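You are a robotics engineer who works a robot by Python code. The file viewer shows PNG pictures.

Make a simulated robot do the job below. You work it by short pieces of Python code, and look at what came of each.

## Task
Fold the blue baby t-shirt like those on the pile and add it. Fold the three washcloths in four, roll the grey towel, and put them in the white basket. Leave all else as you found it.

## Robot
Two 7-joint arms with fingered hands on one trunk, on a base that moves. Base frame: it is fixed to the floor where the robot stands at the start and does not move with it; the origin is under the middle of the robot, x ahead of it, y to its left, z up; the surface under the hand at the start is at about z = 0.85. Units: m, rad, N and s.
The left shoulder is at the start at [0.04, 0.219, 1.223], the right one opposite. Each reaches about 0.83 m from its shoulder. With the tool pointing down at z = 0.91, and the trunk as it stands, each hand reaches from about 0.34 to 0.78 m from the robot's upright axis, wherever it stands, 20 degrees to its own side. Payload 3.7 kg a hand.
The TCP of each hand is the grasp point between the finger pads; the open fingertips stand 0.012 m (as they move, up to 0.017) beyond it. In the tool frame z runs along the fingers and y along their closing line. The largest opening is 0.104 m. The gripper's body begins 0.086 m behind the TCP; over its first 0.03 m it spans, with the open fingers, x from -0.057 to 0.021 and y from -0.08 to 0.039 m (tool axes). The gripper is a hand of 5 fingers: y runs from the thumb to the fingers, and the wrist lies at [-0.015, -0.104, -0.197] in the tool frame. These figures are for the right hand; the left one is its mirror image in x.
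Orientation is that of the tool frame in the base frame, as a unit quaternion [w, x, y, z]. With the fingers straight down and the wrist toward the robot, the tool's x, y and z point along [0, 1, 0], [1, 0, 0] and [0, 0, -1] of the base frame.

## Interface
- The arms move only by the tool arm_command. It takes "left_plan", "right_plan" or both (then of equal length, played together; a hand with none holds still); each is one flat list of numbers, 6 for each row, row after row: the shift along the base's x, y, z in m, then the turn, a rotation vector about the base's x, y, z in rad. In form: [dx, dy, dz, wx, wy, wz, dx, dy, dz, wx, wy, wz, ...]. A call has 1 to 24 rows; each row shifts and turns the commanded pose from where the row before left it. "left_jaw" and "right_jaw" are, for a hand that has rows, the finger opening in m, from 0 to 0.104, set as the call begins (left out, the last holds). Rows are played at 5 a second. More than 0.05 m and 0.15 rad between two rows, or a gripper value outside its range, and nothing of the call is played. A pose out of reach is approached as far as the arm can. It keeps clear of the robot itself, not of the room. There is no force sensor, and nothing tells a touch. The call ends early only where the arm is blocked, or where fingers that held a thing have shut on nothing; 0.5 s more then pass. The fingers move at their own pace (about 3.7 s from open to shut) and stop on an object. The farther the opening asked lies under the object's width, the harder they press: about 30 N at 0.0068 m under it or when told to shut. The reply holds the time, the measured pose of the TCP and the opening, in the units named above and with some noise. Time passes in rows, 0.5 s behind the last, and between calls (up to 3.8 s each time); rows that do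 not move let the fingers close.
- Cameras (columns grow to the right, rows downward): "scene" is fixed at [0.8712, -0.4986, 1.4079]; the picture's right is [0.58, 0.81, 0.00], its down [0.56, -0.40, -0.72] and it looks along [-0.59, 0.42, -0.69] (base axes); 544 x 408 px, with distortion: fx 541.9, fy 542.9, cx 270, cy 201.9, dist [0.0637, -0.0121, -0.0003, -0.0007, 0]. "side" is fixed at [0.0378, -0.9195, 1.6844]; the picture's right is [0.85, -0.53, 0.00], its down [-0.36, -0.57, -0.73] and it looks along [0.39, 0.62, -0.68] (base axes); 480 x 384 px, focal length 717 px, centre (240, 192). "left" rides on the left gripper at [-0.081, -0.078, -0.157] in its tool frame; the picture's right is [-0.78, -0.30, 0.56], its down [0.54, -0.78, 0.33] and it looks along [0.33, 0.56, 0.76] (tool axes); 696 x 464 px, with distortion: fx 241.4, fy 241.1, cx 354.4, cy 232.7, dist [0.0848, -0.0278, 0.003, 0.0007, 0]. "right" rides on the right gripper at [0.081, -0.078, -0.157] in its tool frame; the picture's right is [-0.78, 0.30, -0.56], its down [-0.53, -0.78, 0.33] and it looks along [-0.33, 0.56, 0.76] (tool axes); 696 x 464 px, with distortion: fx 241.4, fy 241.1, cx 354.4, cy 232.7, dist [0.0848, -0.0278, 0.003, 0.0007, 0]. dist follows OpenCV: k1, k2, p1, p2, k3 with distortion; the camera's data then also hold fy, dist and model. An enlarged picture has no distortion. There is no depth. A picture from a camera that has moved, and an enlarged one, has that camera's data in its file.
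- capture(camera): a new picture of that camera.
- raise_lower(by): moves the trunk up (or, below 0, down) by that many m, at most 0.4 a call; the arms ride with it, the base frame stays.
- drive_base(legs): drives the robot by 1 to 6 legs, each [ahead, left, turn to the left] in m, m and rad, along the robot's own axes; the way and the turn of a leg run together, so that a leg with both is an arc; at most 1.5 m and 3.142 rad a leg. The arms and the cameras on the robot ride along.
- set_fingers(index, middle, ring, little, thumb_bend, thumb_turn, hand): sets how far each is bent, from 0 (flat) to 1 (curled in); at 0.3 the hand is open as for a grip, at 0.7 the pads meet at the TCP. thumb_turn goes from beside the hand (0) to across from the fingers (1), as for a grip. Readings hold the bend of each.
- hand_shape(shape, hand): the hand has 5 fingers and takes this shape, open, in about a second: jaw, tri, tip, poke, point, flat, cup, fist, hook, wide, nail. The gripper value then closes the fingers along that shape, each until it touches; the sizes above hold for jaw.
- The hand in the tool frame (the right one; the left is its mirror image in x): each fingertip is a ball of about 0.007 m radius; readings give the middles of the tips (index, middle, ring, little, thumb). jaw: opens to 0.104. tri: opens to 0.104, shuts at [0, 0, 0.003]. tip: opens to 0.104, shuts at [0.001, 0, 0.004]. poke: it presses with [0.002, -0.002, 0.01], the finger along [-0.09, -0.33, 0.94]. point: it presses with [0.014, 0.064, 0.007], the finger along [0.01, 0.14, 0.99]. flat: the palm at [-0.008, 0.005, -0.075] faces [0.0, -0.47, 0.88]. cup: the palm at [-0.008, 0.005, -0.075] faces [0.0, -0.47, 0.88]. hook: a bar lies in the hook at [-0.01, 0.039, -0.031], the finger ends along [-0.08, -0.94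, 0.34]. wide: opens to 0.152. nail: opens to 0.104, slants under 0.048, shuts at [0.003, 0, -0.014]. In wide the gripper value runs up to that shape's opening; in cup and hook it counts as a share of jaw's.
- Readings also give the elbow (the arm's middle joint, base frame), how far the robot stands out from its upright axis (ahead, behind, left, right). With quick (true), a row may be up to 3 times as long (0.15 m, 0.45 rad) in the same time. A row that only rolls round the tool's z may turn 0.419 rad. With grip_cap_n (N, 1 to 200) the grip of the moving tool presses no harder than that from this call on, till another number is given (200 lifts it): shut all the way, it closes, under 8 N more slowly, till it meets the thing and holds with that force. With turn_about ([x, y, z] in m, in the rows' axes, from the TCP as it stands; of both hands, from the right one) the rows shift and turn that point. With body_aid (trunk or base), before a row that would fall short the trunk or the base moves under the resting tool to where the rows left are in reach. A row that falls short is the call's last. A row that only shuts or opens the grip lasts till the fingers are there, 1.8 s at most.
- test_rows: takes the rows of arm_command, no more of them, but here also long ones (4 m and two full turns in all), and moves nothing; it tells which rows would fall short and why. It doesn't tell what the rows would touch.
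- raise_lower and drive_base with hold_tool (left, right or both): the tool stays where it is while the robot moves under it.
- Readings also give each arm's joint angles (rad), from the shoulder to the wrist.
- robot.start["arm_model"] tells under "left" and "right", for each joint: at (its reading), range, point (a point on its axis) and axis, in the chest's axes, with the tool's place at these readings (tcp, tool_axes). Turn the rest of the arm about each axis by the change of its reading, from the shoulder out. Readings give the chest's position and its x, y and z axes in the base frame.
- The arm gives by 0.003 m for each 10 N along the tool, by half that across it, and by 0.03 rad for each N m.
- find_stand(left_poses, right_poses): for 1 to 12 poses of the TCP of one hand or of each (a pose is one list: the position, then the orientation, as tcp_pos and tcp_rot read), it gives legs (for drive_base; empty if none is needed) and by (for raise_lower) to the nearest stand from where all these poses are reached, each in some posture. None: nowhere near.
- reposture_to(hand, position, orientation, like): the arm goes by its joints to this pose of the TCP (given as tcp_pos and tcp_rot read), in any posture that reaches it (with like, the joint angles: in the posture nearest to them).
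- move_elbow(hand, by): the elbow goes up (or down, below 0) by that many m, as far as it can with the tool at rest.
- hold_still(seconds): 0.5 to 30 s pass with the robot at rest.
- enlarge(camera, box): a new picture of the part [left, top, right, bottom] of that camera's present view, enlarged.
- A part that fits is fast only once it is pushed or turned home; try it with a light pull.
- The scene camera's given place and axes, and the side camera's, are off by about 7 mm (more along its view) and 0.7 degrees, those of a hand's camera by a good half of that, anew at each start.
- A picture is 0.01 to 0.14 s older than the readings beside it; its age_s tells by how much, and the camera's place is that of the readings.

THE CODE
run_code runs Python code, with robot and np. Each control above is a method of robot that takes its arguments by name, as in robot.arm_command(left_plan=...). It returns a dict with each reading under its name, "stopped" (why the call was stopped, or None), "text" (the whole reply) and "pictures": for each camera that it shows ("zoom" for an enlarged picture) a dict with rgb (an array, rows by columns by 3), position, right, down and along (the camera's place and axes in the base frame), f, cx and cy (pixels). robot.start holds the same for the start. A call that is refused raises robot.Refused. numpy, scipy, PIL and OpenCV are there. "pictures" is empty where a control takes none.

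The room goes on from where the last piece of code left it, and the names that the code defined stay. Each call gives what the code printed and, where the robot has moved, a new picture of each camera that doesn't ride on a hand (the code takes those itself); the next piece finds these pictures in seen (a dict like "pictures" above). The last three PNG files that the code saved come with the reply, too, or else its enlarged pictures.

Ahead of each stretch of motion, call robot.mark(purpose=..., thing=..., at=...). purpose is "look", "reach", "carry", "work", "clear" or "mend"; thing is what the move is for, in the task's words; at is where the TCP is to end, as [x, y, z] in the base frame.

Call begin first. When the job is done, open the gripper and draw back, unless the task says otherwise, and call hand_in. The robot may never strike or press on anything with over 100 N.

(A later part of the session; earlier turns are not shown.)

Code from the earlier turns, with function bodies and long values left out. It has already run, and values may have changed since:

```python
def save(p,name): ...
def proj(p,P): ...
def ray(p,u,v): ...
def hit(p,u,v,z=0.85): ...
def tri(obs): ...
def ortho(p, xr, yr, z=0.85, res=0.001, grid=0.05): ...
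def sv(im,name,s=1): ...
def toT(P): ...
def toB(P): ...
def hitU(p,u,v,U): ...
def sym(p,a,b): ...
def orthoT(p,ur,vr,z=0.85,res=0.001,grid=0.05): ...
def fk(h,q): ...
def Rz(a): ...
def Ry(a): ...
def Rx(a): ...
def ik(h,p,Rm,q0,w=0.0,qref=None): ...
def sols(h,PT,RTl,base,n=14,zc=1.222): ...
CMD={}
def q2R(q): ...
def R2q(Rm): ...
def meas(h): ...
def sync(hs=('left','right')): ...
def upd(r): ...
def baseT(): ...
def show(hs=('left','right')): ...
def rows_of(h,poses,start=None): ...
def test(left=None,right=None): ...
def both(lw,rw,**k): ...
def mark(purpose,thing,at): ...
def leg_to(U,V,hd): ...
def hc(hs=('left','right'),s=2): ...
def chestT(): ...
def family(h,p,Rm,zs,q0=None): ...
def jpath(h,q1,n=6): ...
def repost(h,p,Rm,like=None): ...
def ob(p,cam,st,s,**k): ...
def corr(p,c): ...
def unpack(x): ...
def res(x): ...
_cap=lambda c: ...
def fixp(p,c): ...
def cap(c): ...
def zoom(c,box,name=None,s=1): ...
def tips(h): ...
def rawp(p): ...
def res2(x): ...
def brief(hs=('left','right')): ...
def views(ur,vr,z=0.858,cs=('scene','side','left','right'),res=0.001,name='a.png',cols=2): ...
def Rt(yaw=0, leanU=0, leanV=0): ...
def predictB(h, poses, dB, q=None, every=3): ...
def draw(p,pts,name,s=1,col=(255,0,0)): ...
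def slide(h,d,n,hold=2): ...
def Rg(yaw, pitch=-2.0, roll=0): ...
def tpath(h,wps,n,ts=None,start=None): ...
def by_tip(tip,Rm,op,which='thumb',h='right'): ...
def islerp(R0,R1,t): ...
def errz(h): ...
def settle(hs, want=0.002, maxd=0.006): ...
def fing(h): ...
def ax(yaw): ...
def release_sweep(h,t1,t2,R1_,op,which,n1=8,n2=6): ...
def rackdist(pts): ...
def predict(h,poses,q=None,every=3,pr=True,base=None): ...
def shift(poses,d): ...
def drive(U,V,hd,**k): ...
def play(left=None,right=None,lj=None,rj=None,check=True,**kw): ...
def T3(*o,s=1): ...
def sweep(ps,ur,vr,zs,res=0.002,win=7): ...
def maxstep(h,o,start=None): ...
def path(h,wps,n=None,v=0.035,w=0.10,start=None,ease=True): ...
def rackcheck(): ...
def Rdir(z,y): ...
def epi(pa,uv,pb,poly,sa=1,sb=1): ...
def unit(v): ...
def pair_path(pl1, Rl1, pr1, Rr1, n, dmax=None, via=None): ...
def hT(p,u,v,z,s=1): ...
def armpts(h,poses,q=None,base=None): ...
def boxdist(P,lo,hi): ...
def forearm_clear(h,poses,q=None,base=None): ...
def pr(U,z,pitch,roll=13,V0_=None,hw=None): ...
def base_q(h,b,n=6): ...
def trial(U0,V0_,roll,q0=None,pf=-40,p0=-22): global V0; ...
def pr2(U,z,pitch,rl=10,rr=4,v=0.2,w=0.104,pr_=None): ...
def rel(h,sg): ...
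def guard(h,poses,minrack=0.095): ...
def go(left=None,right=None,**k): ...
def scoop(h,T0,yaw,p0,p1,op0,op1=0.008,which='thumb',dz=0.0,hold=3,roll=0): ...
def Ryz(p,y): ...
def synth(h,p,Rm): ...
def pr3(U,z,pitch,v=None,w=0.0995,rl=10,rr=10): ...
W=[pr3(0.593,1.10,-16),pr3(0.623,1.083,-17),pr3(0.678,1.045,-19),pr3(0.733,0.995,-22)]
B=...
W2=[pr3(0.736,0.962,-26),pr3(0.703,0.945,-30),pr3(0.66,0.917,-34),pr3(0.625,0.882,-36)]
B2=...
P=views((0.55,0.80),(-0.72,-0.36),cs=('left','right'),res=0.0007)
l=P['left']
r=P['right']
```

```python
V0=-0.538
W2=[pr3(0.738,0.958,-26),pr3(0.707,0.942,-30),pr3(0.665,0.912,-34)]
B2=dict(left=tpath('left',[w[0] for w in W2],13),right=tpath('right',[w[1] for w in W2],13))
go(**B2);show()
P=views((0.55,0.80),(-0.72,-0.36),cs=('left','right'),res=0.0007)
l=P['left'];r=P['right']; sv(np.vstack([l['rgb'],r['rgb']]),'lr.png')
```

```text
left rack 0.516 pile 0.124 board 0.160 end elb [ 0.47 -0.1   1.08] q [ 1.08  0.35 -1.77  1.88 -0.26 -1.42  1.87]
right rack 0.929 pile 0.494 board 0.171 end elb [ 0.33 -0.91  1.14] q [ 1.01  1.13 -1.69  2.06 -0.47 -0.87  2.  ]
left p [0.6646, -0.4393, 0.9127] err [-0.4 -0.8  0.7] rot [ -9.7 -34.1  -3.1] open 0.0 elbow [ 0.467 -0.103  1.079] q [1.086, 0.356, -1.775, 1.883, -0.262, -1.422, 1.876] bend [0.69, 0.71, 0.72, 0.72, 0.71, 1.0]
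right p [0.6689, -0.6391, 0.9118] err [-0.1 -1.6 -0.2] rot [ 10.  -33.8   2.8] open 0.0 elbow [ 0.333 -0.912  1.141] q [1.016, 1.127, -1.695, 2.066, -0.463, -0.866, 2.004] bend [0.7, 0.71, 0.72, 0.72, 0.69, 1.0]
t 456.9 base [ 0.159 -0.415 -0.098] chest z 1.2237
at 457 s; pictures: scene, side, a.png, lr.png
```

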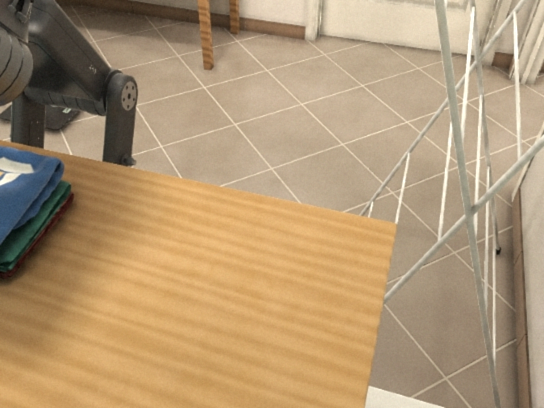

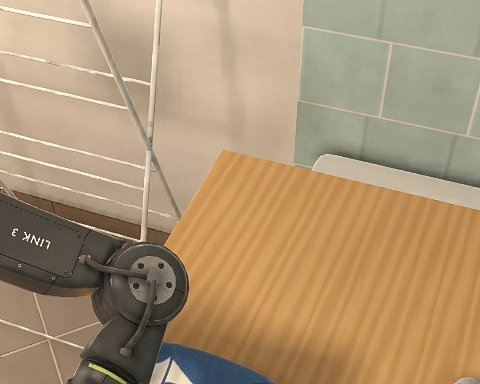

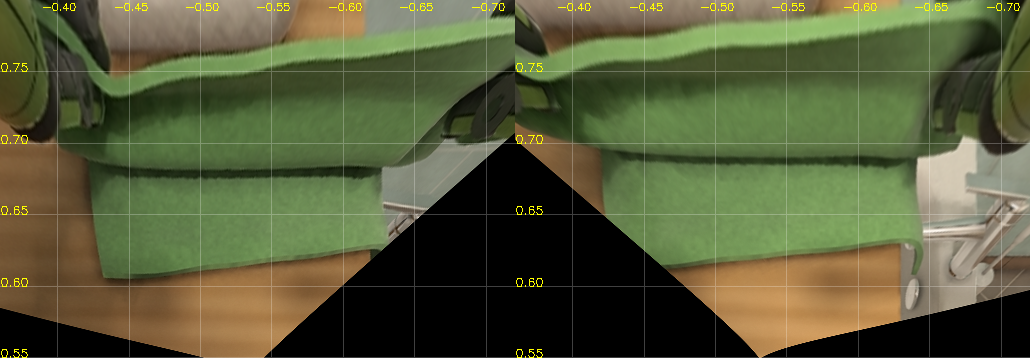

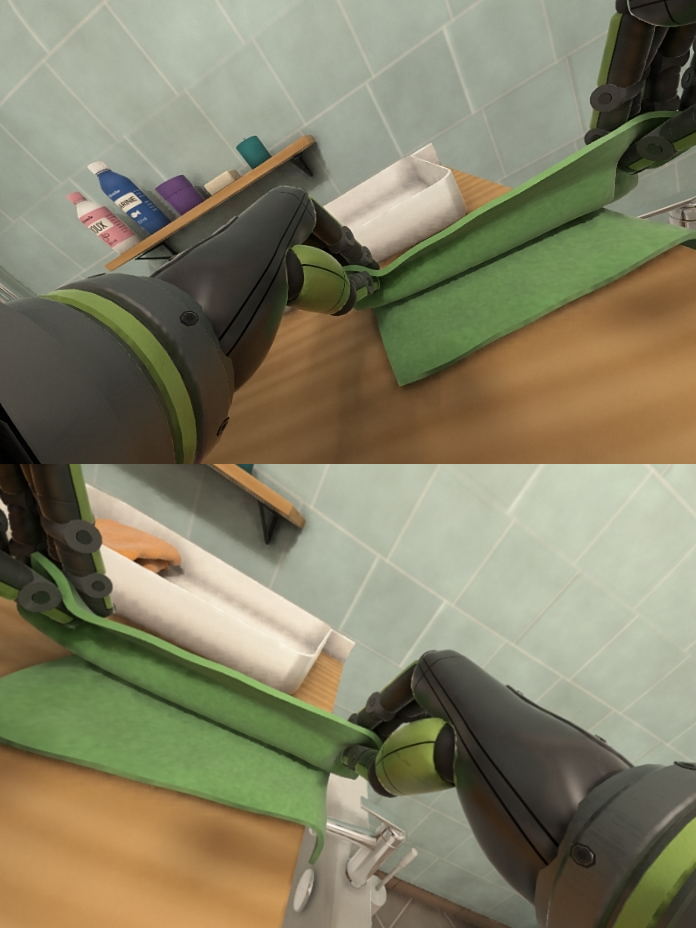

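```python
a=(np.array([0.635,-0.450,0.882]),Rg(6,-36,-10));b=(np.array([0.659,-0.648,0.880]),Rg(6,-36,10))
go(**both([a],[b],n=7));show()
l=cap('left');r=cap('right'); sv(np.vstack([l['rgb'],r['rgb']]),'lr.png')
```

```text
left rack 0.516 pile 0.098 board 0.123 end elb [ 0.46 -0.14  1.04] q [ 0.97  0.24 -1.82  1.81 -0.37 -1.61  1.93]
right rack 0.929 pile 0.496 board 0.152 end elb [ 0.32 -0.91  1.13] q [ 0.92  1.15 -1.7   1.96 -0.77 -0.72  2.21]
left p [0.634, -0.4511, 0.8826] err [-1.  -1.1  0.6] rot [ -7.5 -36.5   2.3] open 0.0 elbow [ 0.454 -0.135  1.042] q [0.963, 0.25, -1.806, 1.82, -0.384, -1.604, 1.913] bend [0.69, 0.71, 0.72, 0.72, 0.71, 1.0]
right p [0.6585, -0.6497, 0.8797] err [-0.5 -1.7 -0.3] rot [ 11.7 -35.    8.6] open 0.0 elbow [ 0.317 -0.916  1.132] q [0.904, 1.154, -1.677, 1.967, -0.744, -0.719, 2.187] bend [0.7, 0.71, 0.72, 0.72, 0.69, 1.0]
t 458.8 base [ 0.159 -0.415 -0.098] chest z 1.2235
at 459 s; pictures: scene, side, lr.png
```

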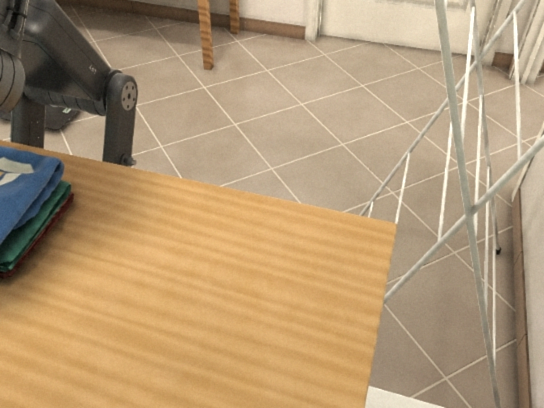

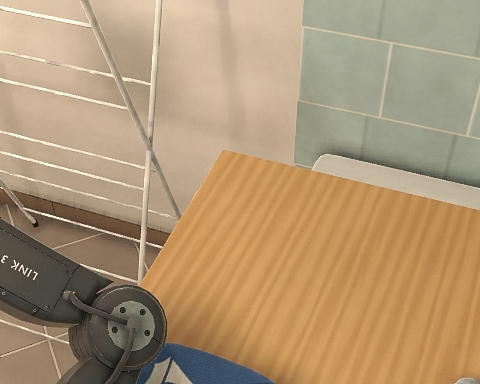

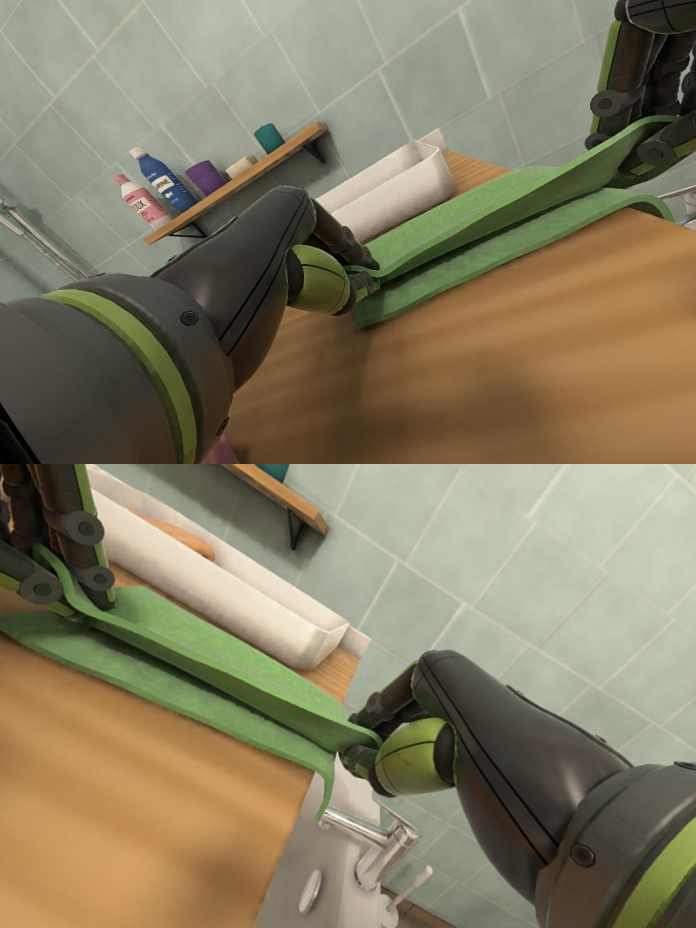

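```python
L=rel('left',1);R_=rel('right',-1)
L+=tpath('left',[([0.60,-0.44,0.94],Rg(2,-31,-10)),([0.61,-0.36,1.03],Rg(-25,-15,-5)),([0.63,-0.29,1.06],Rg(-55,-8,0))],13,start=L[-1])
R_+=tpath('right',[([0.625,-0.655,0.935],Rg(10,-30,8)),([0.645,-0.60,1.0],Rg(40,-12,2)),([0.66,-0.55,1.0],Rg(70,0,0))],13,start=R_[-1])
mark('clear','green washcloth',R_[-1][0])
go(left=L,right=R_,lj=0.03,rj=0.03);show()
P=views((0.55,0.80),(-0.72,-0.36),cs=('left','right'),res=0.0007,z=0.861)
l=P['left'];r=P['right']; sv(np.vstack([l['rgb'],r['rgb']]),'lr.png')
```

```text
left rack 0.377 pile 0.097 board 0.124 end elb [0.39 0.06 1.22] q [ 1.54  0.99 -1.47  1.99  1.55 -0.86  0.04]
right rack 0.929 pile 0.519 board 0.153 end elb [ 0.43 -0.85  1.25] q [ 1.71  0.83 -1.86  1.68  1.97 -0.8  -0.54]
Traceback (most recent call last):
  File "code185", line 5, in <module>
    go(left=L,right=R_,lj=0.03,rj=0.03);show()
    ~~^^^^^^^^^^^^^^^^^^^^^^^^^^^^^^^^^
  File "code123", line 10, in go
    return play(left=left,right=right,**k)
  File "code63", line 19, in play
    r=upd(robot.arm_command(**a));bad=False
          ~~~~~~~~~~~~~~~~~^^^^^
Refused: row 14 steps farther than a row can; nothing moved
at 459 s; pictures: scene, side
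```

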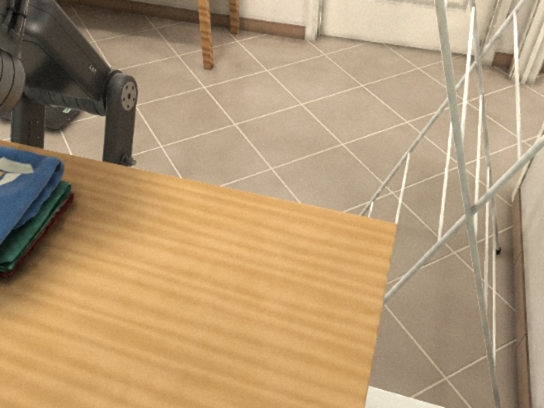

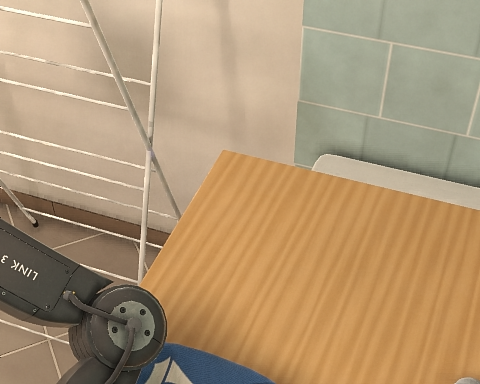

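```python
L=rel('left',1);R_=rel('right',-1)
L+=tpath('left',[([0.60,-0.44,0.94],Rg(2,-31,-10)),([0.61,-0.36,1.03],Rg(-25,-15,-5)),([0.63,-0.29,1.06],Rg(-55,-8,0))],17,start=L[-1],ts=[0.8,2,3])
R_+=tpath('right',[([0.625,-0.655,0.935],Rg(10,-30,8)),([0.645,-0.60,1.0],Rg(40,-12,2)),([0.66,-0.55,1.0],Rg(70,0,0))],17,start=R_[-1],ts=[0.8,2,3])
print(maxstep('left',L,None),maxstep('right',R_,None))
go(left=L,right=R_,lj=0.03,rj=0.03);show()
P=views((0.55,0.80),(-0.72,-0.36),cs=('left','right'),res=0.0007,z=0.861)
l=P['left'];r=P['right']; sv(np.vstack([l['rgb'],r['rgb']]),'lr.png')
```

```text
0.7718762610116291 0.8656157922730161
left rack 0.377 pile 0.097 board 0.124 end elb [0.39 0.06 1.22] q [ 1.55  0.99 -1.48  1.99  1.55 -0.85  0.04]
right rack 0.929 pile 0.519 board 0.153 end elb [ 0.43 -0.85  1.25] q [ 1.73  0.83 -1.88  1.68  1.98 -0.79 -0.55]
left p [0.6301, -0.2903, 1.0599] err [ 0.1 -0.3 -0.1] rot [ -3.5  -7.4 -54.8] open 0.0315 elbow [0.388 0.061 1.234] q [1.607, 0.997, -1.562, 2.0, 1.557, -0.813, 0.059] bend [0.58, 0.59, 0.59, 0.58, 0.58, 1.0]
right p [0.6594, -0.5515, 0.9993] err [-0.6 -1.5 -0.7] rot [ 0.2  0.3 70.1] open 0.03 elbow [ 0.429 -0.854  1.261] q [1.751, 0.826, -1.913, 1.688, 2.007, -0.771, -0.562] bend [0.58, 0.58, 0.59, 0.59, 0.58, 1.0]
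t 464.8 base [ 0.159 -0.415 -0.098] chest z 1.2262
at 465 s; pictures: scene, side, a.png, lr.png
```

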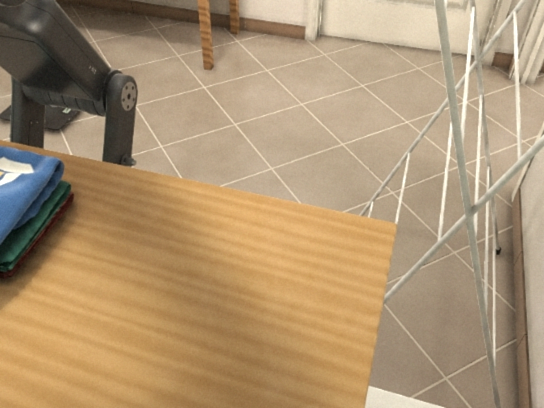

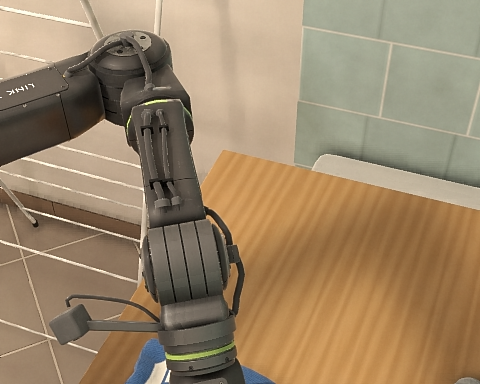

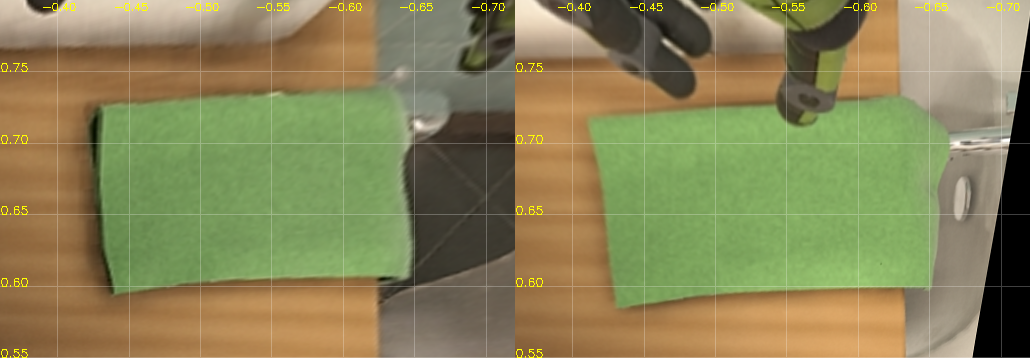

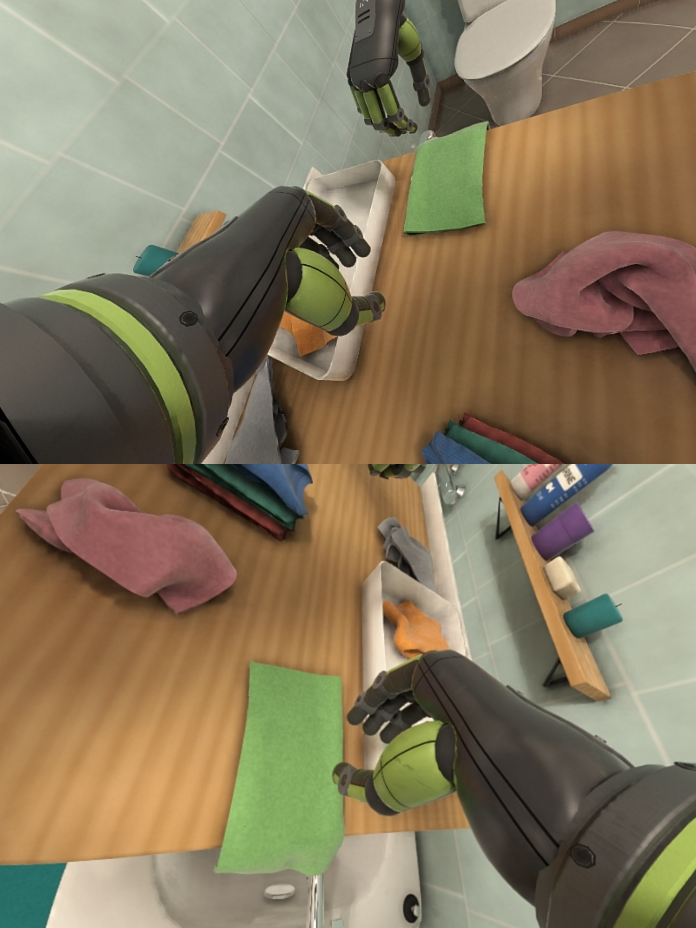

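```python
pk_l=zoom('left',[490,200,696,380]);pk_r=zoom('right',[0,0,260,170])
T0=np.array([0.654,-0.458,0.870]);g0=by_tip(T0,Rg(95,10),0.032,'thumb','right')
R_=tpath('right',[(g0[0]+[0,-0.004,0.03],g0[1])],10)
mark('reach','green washcloth',g0[0])
go(right=R_,rj=0.032);brief();print(tips('right'))
P=views((0.56,0.76),(-0.52,-0.36),cs=('left','right'),res=0.0004,z=0.861)
l=P['left'];uv=proj(l,toB([0.655,-0.43,0.87]))
zl=zoom('left',[uv[0]-60,uv[1]-40,uv[0]+60,uv[1]+40],'zl.png')
```

```text
right rack 0.926 pile 0.359 board 0.258 end elb [ 0.51 -0.73  1.21] q [ 1.55  0.36 -1.92  1.36  2.   -0.87 -0.85]
left cmd [0.63, -0.29, 1.06] err [-0.   0.6 -0. ] rot [ 0.1 -0.1  0.1] open 0.0315 tipz [1.0589, 1.0586, 1.0635, 1.075, 1.0537] [0.58, 0.59, 0.59, 0.58, 0.58, 1.0]
right cmd [0.6519, -0.4384, 0.8989] err [-0.5  0.4  0.2] rot [0.1 0.3 0.2] open 0.0315 tipz [0.8914, 0.8906, 0.8941, 0.9071, 0.901] [0.57, 0.57, 0.58, 0.58, 0.58, 1.0]
[[ 0.644 -0.417  0.891]
 [ 0.66  -0.415  0.891]
 [ 0.676 -0.413  0.894]
 [ 0.692 -0.407  0.907]
 [ 0.654 -0.462  0.901]]
at 467 s; pictures: scene, side, a.png, zl.png
```

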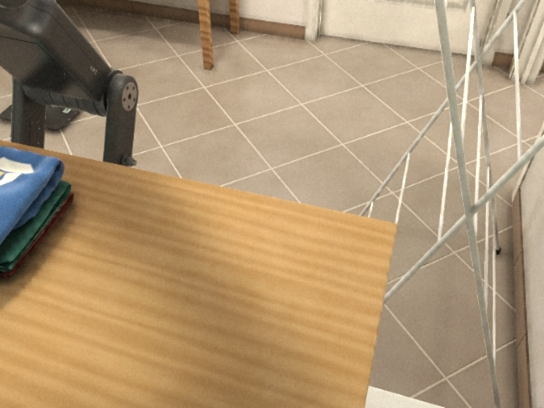

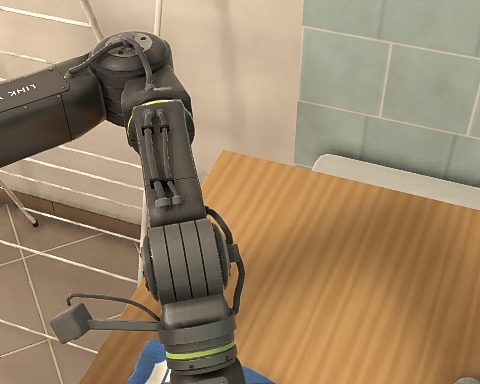

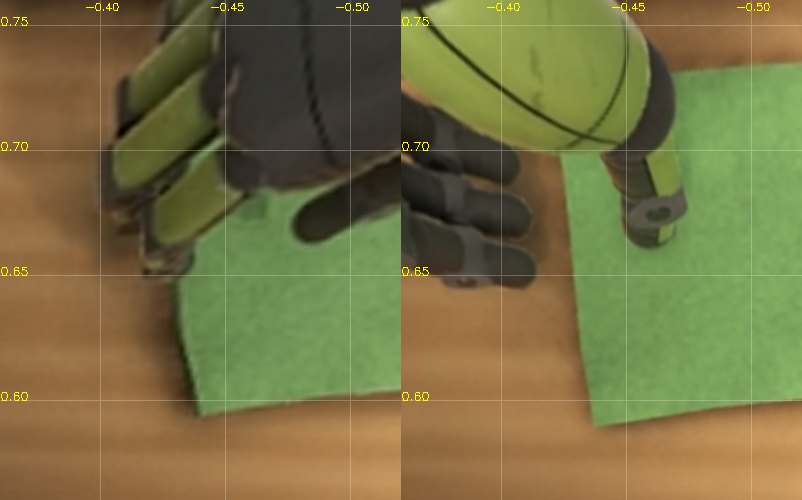

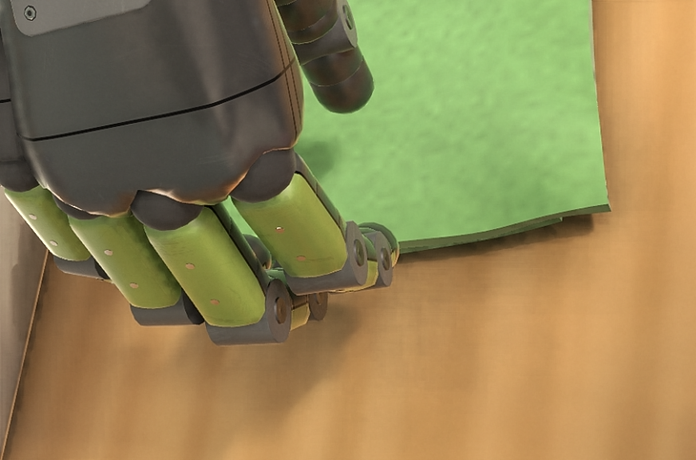

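```python
T0=np.array([0.655,-0.461,0.8705]);g0=by_tip(T0,Rg(95,10),0.032,'thumb','right')
go(right=path('right',[g0],n=5));settle(['right']);brief();print(tips('right'))
zr=zoom('right',[290,215,440,335],'zr.png',1)
zl=zoom('left',[uv[0]-45,uv[1]-30,uv[0]+45,uv[1]+30],'zl.png')
```

```text
right rack 0.926 pile 0.345 board 0.229 end elb [ 0.51 -0.72  1.19] q [ 1.49  0.35 -1.92  1.32  1.98 -0.84 -0.88]
left cmd [0.63, -0.29, 1.06] err [-1.3  0.2  0.7] rot [ 0.1 -0.1  0.1] open 0.0315 tipz [1.0596, 1.0593, 1.0642, 1.0757, 1.0544] [0.58, 0.59, 0.59, 0.58, 0.58, 1.0]
right cmd [0.6529, -0.4374, 0.8694] err [-0.9  0.9  3.4] rot [0.4 0.2 0. ] open 0.0318 tipz [0.865, 0.8645, 0.868, 0.881, 0.8746] [0.59, 0.58, 0.58, 0.58, 0.58, 1.0]
[[ 0.645 -0.417  0.865]
 [ 0.661 -0.414  0.864]
 [ 0.676 -0.411  0.868]
 [ 0.693 -0.406  0.881]
 [ 0.654 -0.461  0.875]]
at 469 s; pictures: scene, side, zr.png, zl.png
```

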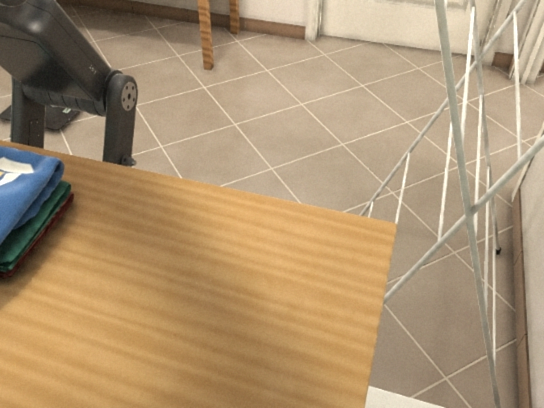

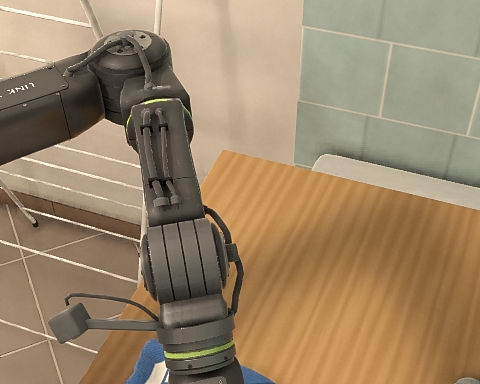

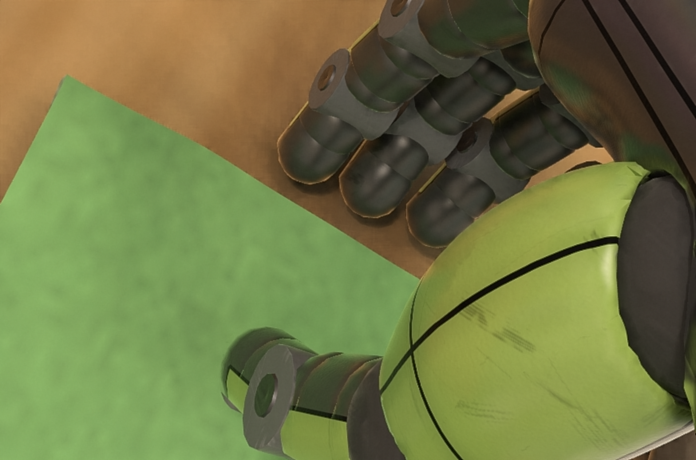

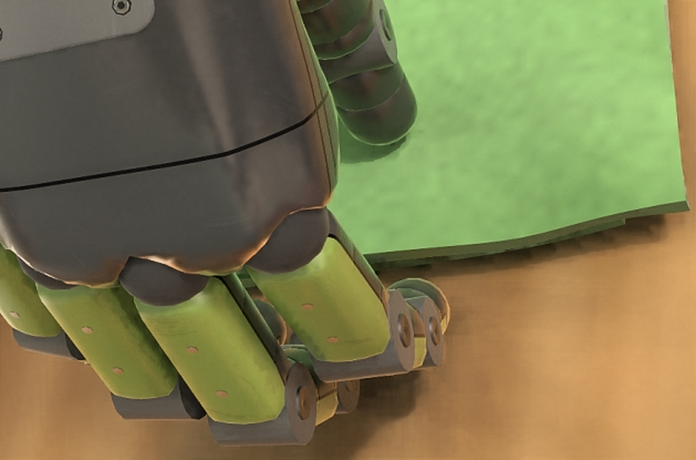

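```python
T0=np.array([0.655,-0.461,0.8685])
play(right=[by_tip(T0,Rg(95,6.5),0.032,'thumb','right')]);brief()
mark('work','green washcloth',[0.66,-0.63,0.885])
play(right=scoop('right',T0,95,6.5,14,0.032,op1=0.006,dz=0.0005),rj=0);brief();print(tips('right'))
zr=zoom('right',[260,195,440,335],'zr.png',1)
zl=zoom('left',[uv[0]-45,uv[1]-30,uv[0]+45,uv[1]+30],'zl.png')
```

```text
left cmd [0.63, -0.29, 1.06] err [-0.9 -0.5  0.5] rot [ 0.1 -0.1  0.1] open 0.0315 tipz [1.0594, 1.0591, 1.064, 1.0755, 1.0542] [0.58, 0.59, 0.59, 0.58, 0.58, 1.0]
right cmd [0.6529, -0.4374, 0.8688] err [-0.6  0.4  3. ] rot [0.2 0.  0.1] open 0.0315 tipz [0.8652, 0.8648, 0.8684, 0.8817, 0.8722] [0.59, 0.58, 0.58, 0.58, 0.58, 1.0]
left cmd [0.63, -0.29, 1.06] err [-0.7 -0.4  0.5] rot [ 0.1 -0.1  0.1] open 0.0315 tipz [1.0594, 1.0591, 1.064, 1.0755, 1.0542] [0.58, 0.59, 0.59, 0.58, 0.58, 1.0]
right cmd [0.654, -0.4501, 0.8694] err [ 0.5 -0.3  3.1] rot [ 0.1 -0.1 -0.1] open 0.0 tipz [0.8683, 0.8678, 0.8717, 0.8832, 0.8722] [0.7, 0.71, 0.72, 0.72, 0.68, 1.0]
[[ 0.648 -0.449  0.868]
 [ 0.662 -0.448  0.868]
 [ 0.682 -0.449  0.872]
 [ 0.697 -0.443  0.883]
 [ 0.655 -0.462  0.872]]
at 471 s; pictures: scene, side, zr.png, zl.png
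```

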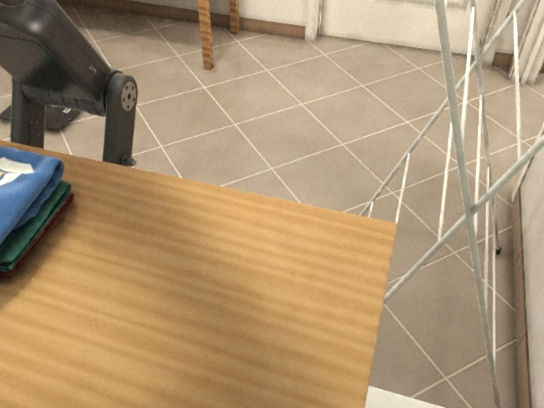

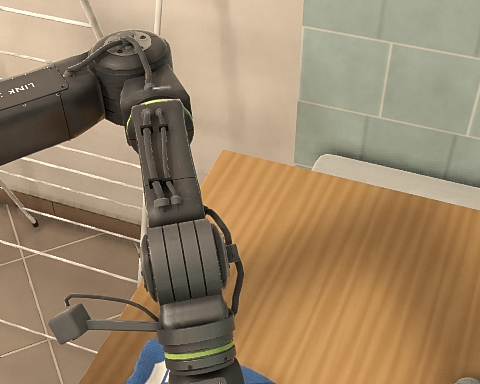

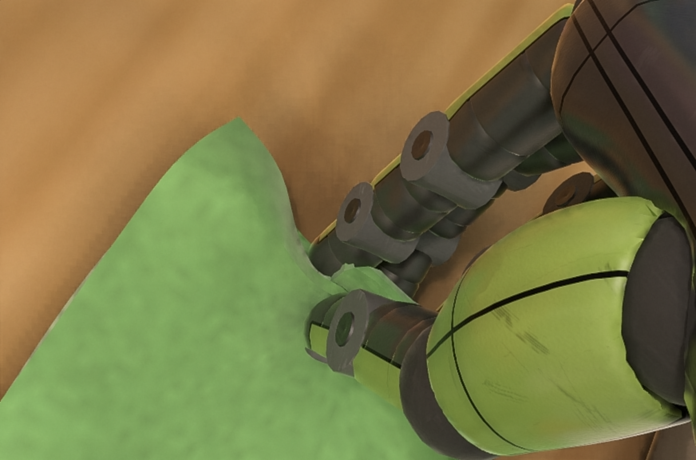

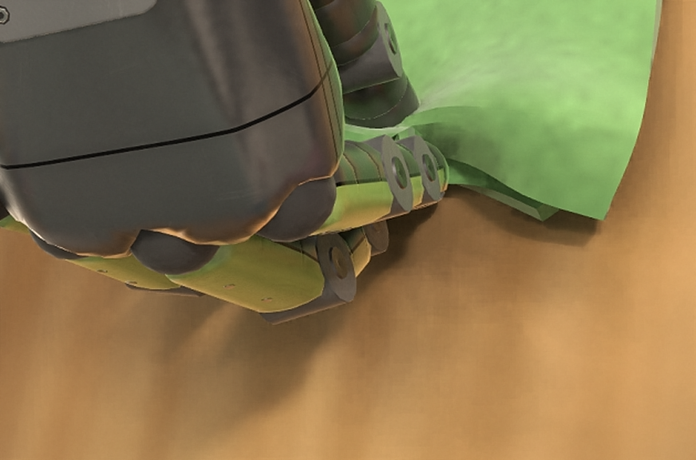

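```python
R_=tpath('right',[([0.655,-0.462,0.897],Rg(95,10)),([0.658,-0.50,0.935],Rg(95,0))],8)
go(right=R_);brief()
zr=zoom('right',[160,170,440,400],'zr.png',1)
l=cap('left');uv=proj(l,toB([0.66,-0.50,0.90]))
zl=zoom('left',[uv[0]-54,uv[1]-36,uv[0]+54,uv[1]+36],'zl.png')
```

```text
right rack 0.925 pile 0.348 board 0.237 end elb [ 0.47 -0.8   1.21] q [ 1.5   0.61 -1.78  1.42  2.14 -0.94 -1.1 ]
left cmd [0.63, -0.29, 1.06] err [-0.5 -0.6  0.3] rot [ 0.1 -0.1  0.1] open 0.0315 tipz [1.0592, 1.0589, 1.0638, 1.0753, 1.054] [0.58, 0.59, 0.59, 0.58, 0.58, 1.0]
right cmd [0.658, -0.5, 0.935] err [-1.1 -1.1  0.5] rot [ 0.1  0.2 -0. ] open 0.0 tipz [0.9302, 0.9314, 0.9344, 0.9466, 0.9332] [0.69, 0.71, 0.72, 0.72, 0.69, 1.0]
at 474 s; pictures: scene, side, zr.png, zl.png
```

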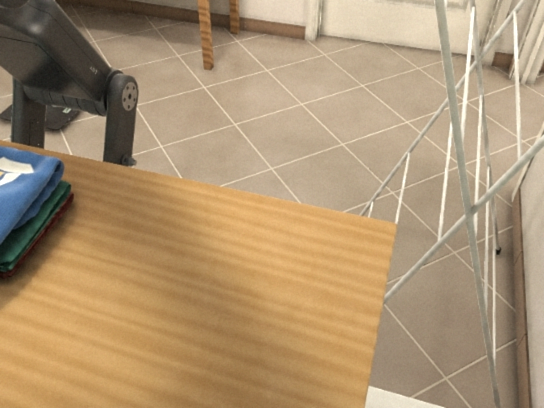

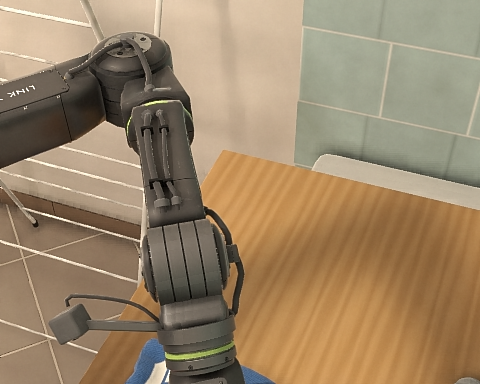

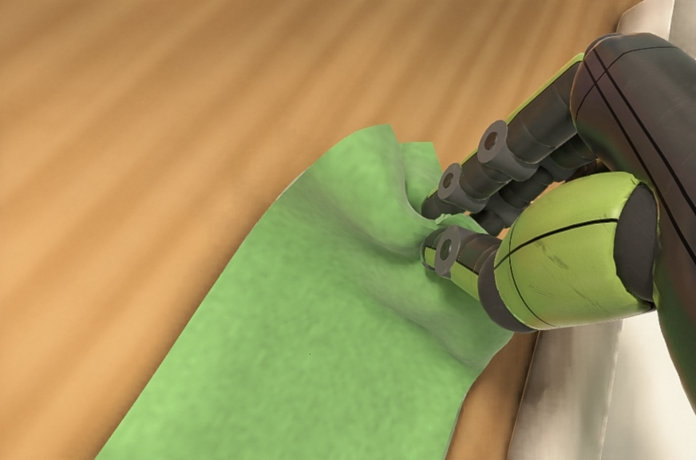

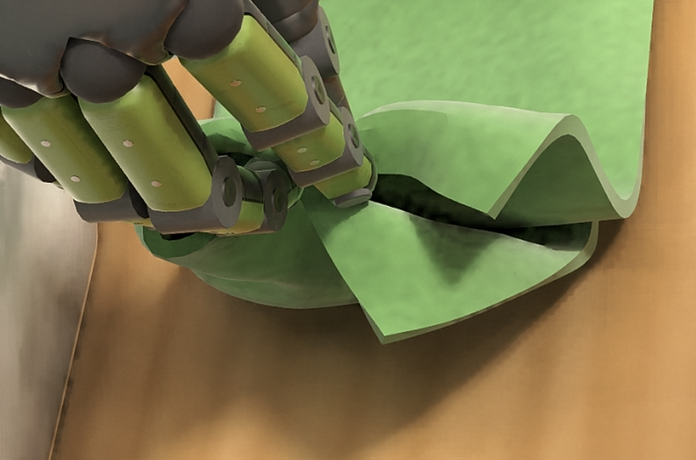

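```python
R_=tpath('right',[([0.662,-0.555,0.952],Rg(95,-14)),([0.666,-0.612,0.928],Rg(95,-30)),([0.670,-0.652,0.886],Rg(95,-46))],15)
go(right=R_);brief()
r=cap('right');sv(r['rgb'],'r.png')
l=cap('left');uv=proj(l,toB([0.66,-0.60,0.88]))
zl=zoom('left',[uv[0]-54,uv[1]-36,uv[0]+54,uv[1]+36],'zl.png')
zr=zoom('right',[160,150,440,400],'zr.png',1)
```

```text
right rack 0.927 pile 0.468 board 0.245 end elb [ 0.46 -0.75  1.08] q [ 1.05  0.46 -1.38  0.14  2.8  -1.9  -2.12]
Traceback (most recent call last):
  File "code191", line 2, in <module>
    go(right=R_);brief()
    ~~^^^^^^^^^^
  File "code123", line 10, in go
    return play(left=left,right=right,**k)
  File "code63", line 11, in play
    if not t.startswith('every row'): raise RuntimeError(t)
                                      ^^^^^^^^^^^^^^^^^^^^^
RuntimeError: right hand would fall short: row 15 (row 15: the arm is stretched; short by 0.004 m and 0.017 rad; the last pose is in reach with the trunk moved by -0.15 m; with body_aid the robot looks for a place from which the rows are in reach)
at 474 s; pictures: scene, side
```

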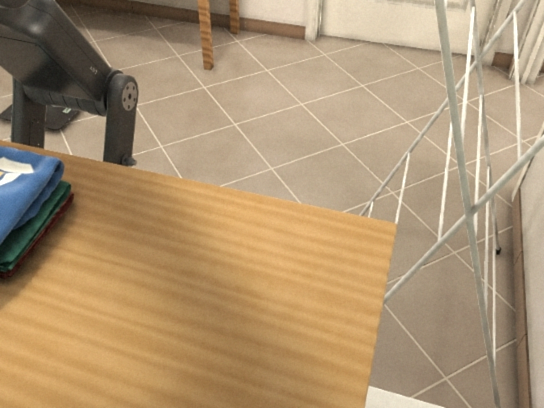

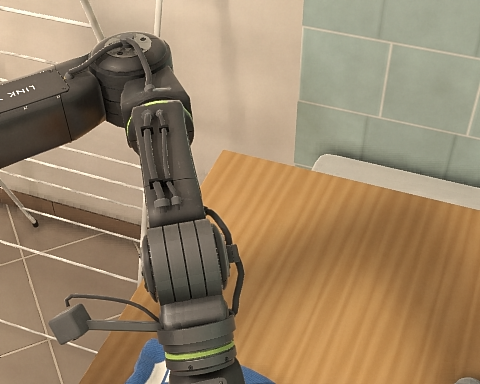

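```python
R_=tpath('right',[([0.662,-0.555,0.952],Rg(93,-14,-2)),([0.666,-0.612,0.928],Rg(90,-29,-5)),([0.670,-0.652,0.886],Rg(87,-43,-6))],15)
go(right=R_);brief()
r=cap('right');sv(r['rgb'],'r.png')
l=cap('left');uv=proj(l,toB([0.66,-0.60,0.88]))
zl=zoom('left',[uv[0]-54,uv[1]-36,uv[0]+54,uv[1]+36],'zl.png')
zr=zoom('right',[160,150,440,400],'zr.png',1)
```

```text
right rack 0.927 pile 0.468 board 0.260 end elb [ 0.39 -0.85  1.09] q [ 0.9   0.82 -1.26  0.87  2.83 -1.35 -2.06]
left cmd [0.63, -0.29, 1.06] err [-0.4 -1.3  0.6] rot [ 0.3 -0.1  0.1] open 0.0315 tipz [1.0594, 1.0591, 1.0641, 1.0756, 1.0543] [0.58, 0.59, 0.59, 0.58, 0.58, 1.0]
right cmd [0.67, -0.652, 0.886] err [-0.7 -1.8  0.1] rot [-0.1  0.2 -0. ] open 0.0 tipz [0.8855, 0.8837, 0.8871, 0.8982, 0.8788] [0.68, 0.71, 0.72, 0.72, 0.69, 1.0]
at 478 s; pictures: scene, side, r.png, zl.png, zr.png
```

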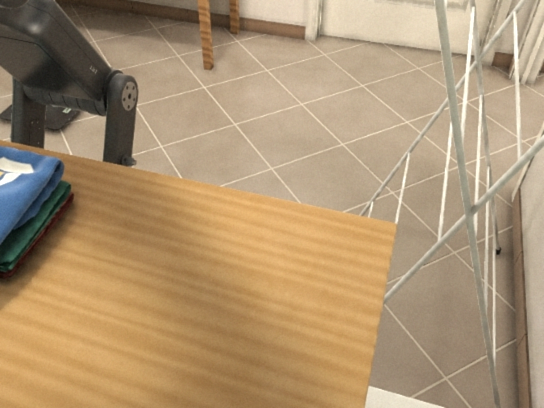

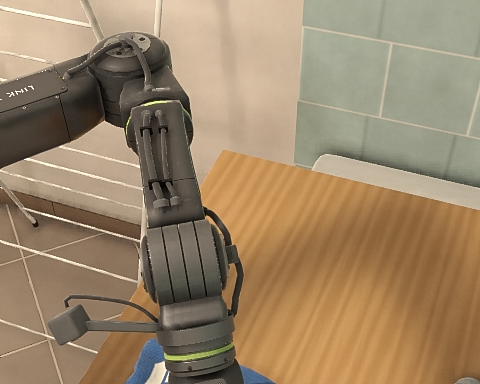

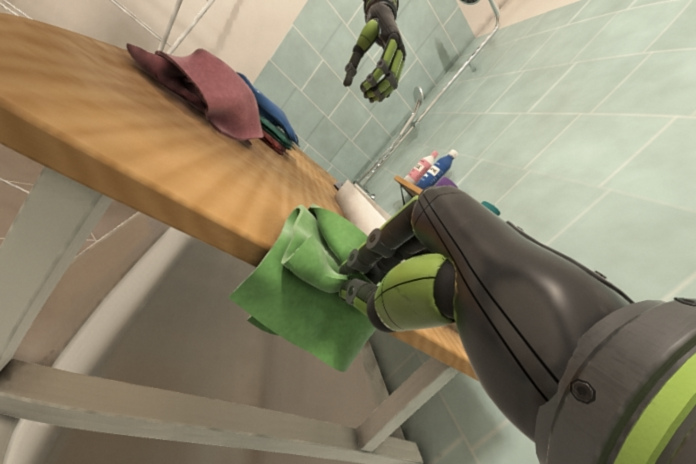

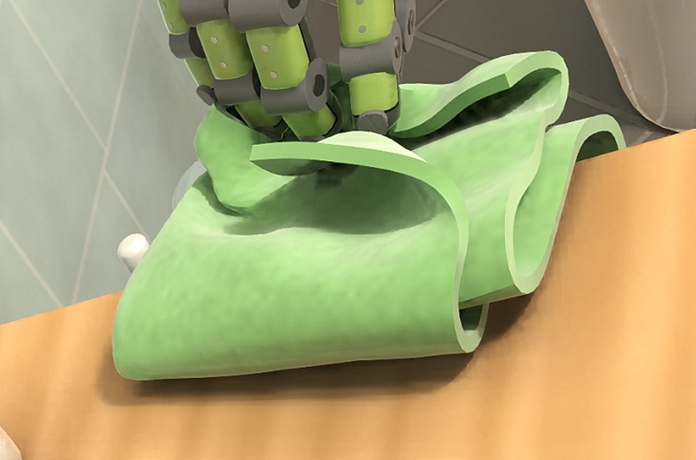

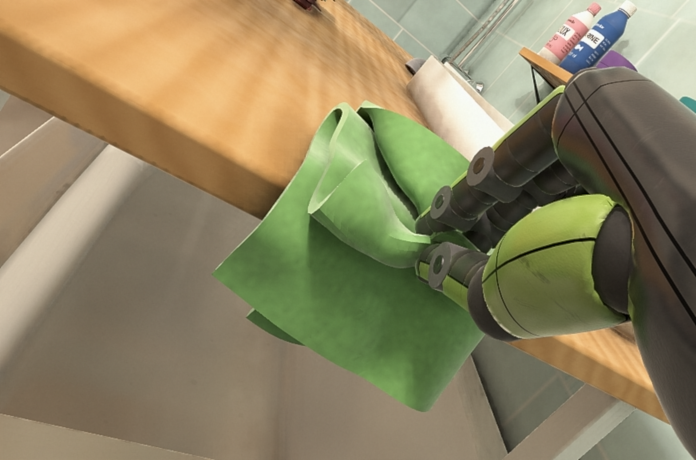

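```python
sv(orthoT(l,(0.56,0.78),(-0.70,-0.50),z=0.875,res=0.0004),'a.png')
G=np.array([0.700,-0.577,0.886]);RG=Rg(-85,-22,0)
L=tpath('left',[([0.67,-0.45,0.99],Rg(-72,-16)),(G+[0,0.008,0.03],RG),(G,RG)],18,ts=[1.2,2.1,2.7])
mark('work','green washcloth',G)
go(left=L,lj=0);settle(['left'],maxd=0.008);brief()
zl=zoom('left',[280,130,580,400],'zl.png')
zr=zoom('right',[160,130,440,400],'zr.png',1)
```

```text
left rack 0.386 pile 0.151 board 0.177 end elb [ 0.49 -0.21  1.08] q [ 1.09  0.   -1.31  0.83  1.96 -0.76 -1.16]
left cmd [0.7, -0.577, 0.884] err [-0.3 -0.6  1.1] rot [-0.1 -0.   0. ] open 0.0 tipz [0.8834, 0.8823, 0.8844, 0.8966, 0.8851] [0.7, 0.71, 0.72, 0.72, 0.74, 1.0]
right cmd [0.67, -0.652, 0.886] err [-0.5 -2.  -0.1] rot [0.  0.2 0. ] open 0.0 tipz [0.8853, 0.8835, 0.8868, 0.8979, 0.8786] [0.68, 0.71, 0.72, 0.72, 0.69, 1.0]
at 484 s; pictures: scene, side, a.png, zl.png, zr.png
```

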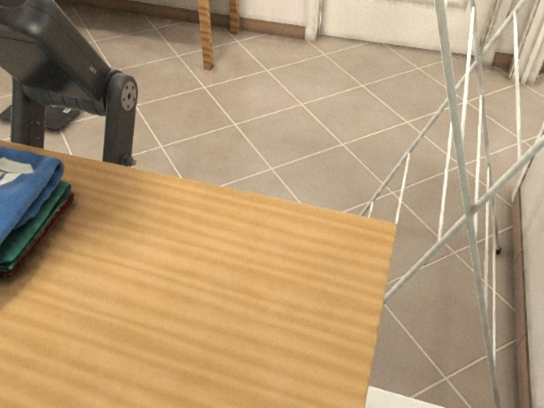

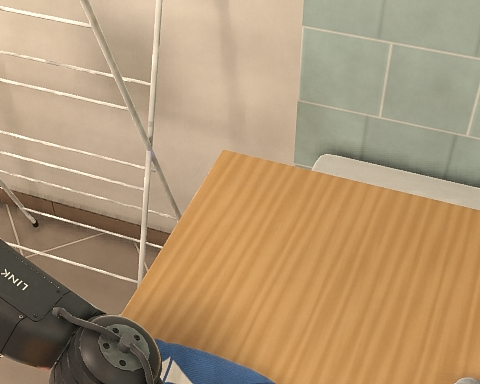

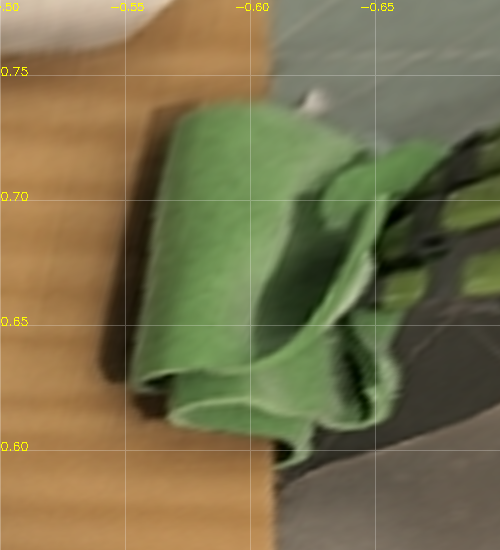

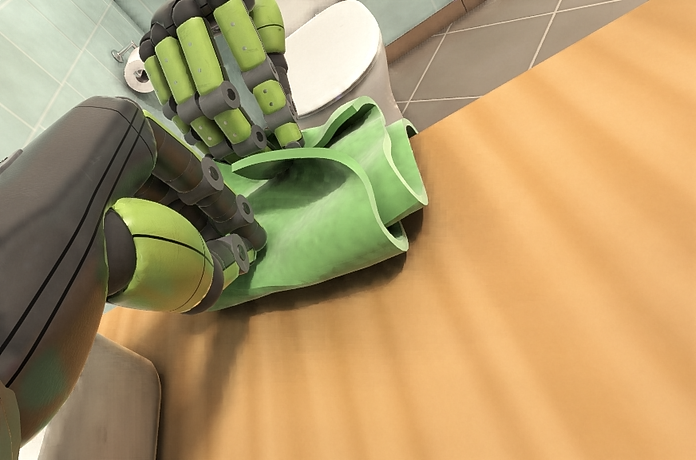

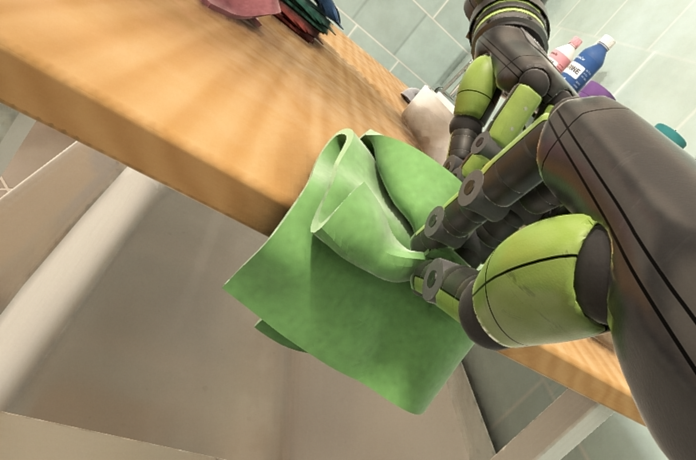

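```python
p,Rm=CMD['right']
go(left=slide('left',[0,0,-0.0015],2,0),right=slide('right',[0,-0.008,0],3,0));brief()
p,Rm=CMD['right']
R_=[(p+np.array(d),Rm) for d in [(0,-0.001,0),(0,-0.003,-0.001),(0,-0.006,-0.002),(0,-0.010,-0.003),(-0.002,-0.018,-0.004),(-0.005,-0.03,-0.004)]]
R_+=tpath('right',[([0.645,-0.72,0.885],Rg(76,-43,-4))],5,start=R_[-1])
go(right=R_,rj=0.035);brief()
zl=zoom('left',[280,130,580,400],'zl.png')
zr=zoom('right',[160,110,460,400],'zr.png',1)
```

```text
left rack 0.518 pile 0.150 board 0.173 end elb [ 0.49 -0.21  1.08] q [ 1.09  0.   -1.31  0.82  1.97 -0.75 -1.17]
right rack 0.930 pile 0.660 board 0.263 end elb [ 0.38 -0.85  1.07] q [ 0.8   0.79 -0.99  0.85  2.63 -1.41 -1.98]
left cmd [0.7, -0.577, 0.8825] err [-0.6 -0.4  0.7] rot [-0.1 -0.   0. ] open 0.0 tipz [0.8815, 0.8804, 0.8825, 0.8947, 0.8832] [0.7, 0.71, 0.72, 0.72, 0.74, 1.0]
right cmd [0.67, -0.66, 0.886] err [-1.2 -1.4  0.3] rot [-0.   0.1  0.2] open 0.0 tipz [0.8857, 0.8839, 0.8873, 0.8984, 0.879] [0.68, 0.71, 0.72, 0.72, 0.69, 1.0]
right rack 0.930 pile 0.657 board 0.269 end elb [ 0.33 -0.88  1.07] q [ 0.59  0.95 -0.81  1.    2.66 -1.31 -1.95]
left cmd [0.7, -0.577, 0.8825] err [-0.6 -0.3  0.6] rot [-0.1 -0.   0. ] open 0.0 tipz [0.8814, 0.8803, 0.8824, 0.8946, 0.8831] [0.7, 0.71, 0.72, 0.72, 0.74, 1.0]
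right cmd [0.645, -0.72, 0.885] err [-1.2 -1.3  0.7] rot [ 0.3  0.5 -0. ] open 0.0363 tipz [0.8993, 0.8998, 0.9035, 0.9153, 0.8659] [0.57, 0.57, 0.56, 0.57, 0.55, 1.0]
at 491 s; pictures: scene, side, zl.png, zr.png
```

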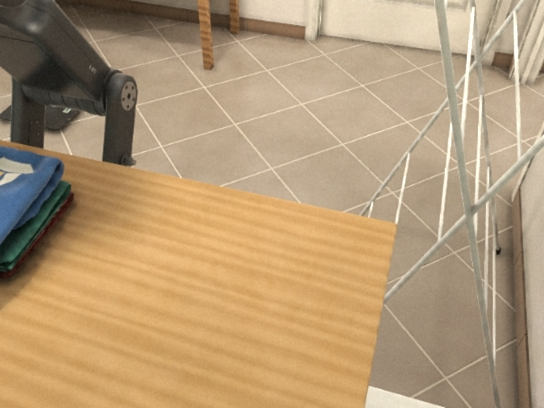

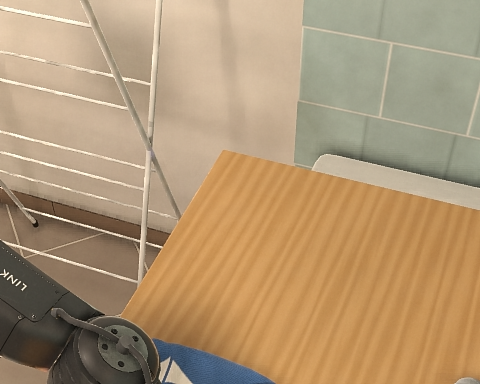

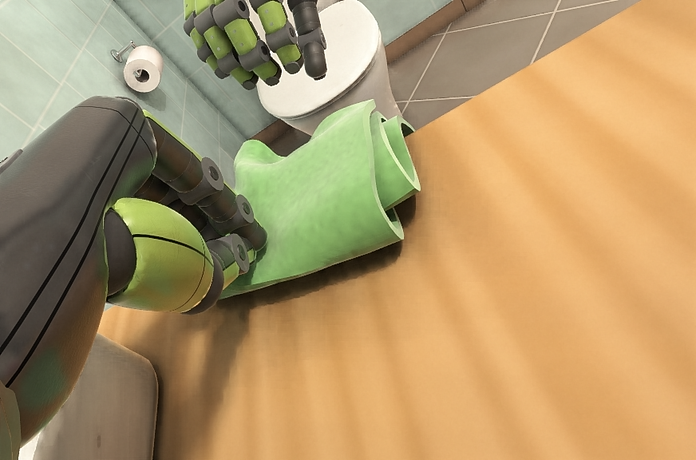

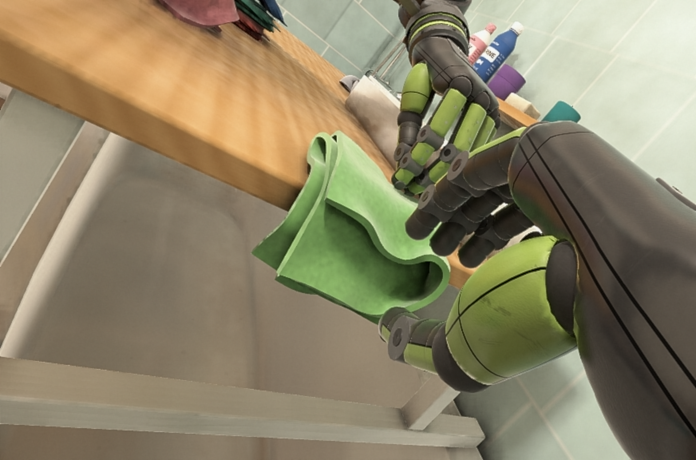

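```python
zr=zoom('right',[230,185,400,340],'zr.png',1.5)
zl2=zoom('left',[385,150,500,250],'zl.png',1.3)
print(tips('right'))
for uv in [(100,290),(230,292),(270,300)]: pass
for p_,uv in [(r,(150,218)),(r,(245,262)),(r,(160,183)),(r,(262,232))]:
    d=toT(ray(p_,*uv));c=toT(p_['position']);print((c+d*(-0.627-c[1])/d[1]).round(3))
```

```text
[[ 0.643 -0.7    0.899]
 [ 0.66  -0.704  0.9  ]
 [ 0.674 -0.712  0.904]
 [ 0.686 -0.724  0.915]
 [ 0.64  -0.737  0.866]]
[ 0.535 -0.627  0.835]
[ 0.6   -0.627  0.838]
[ 0.528 -0.627  0.859]
[ 0.595 -0.627  0.866]
at 494 s; pictures: zr.png, zl.png
```

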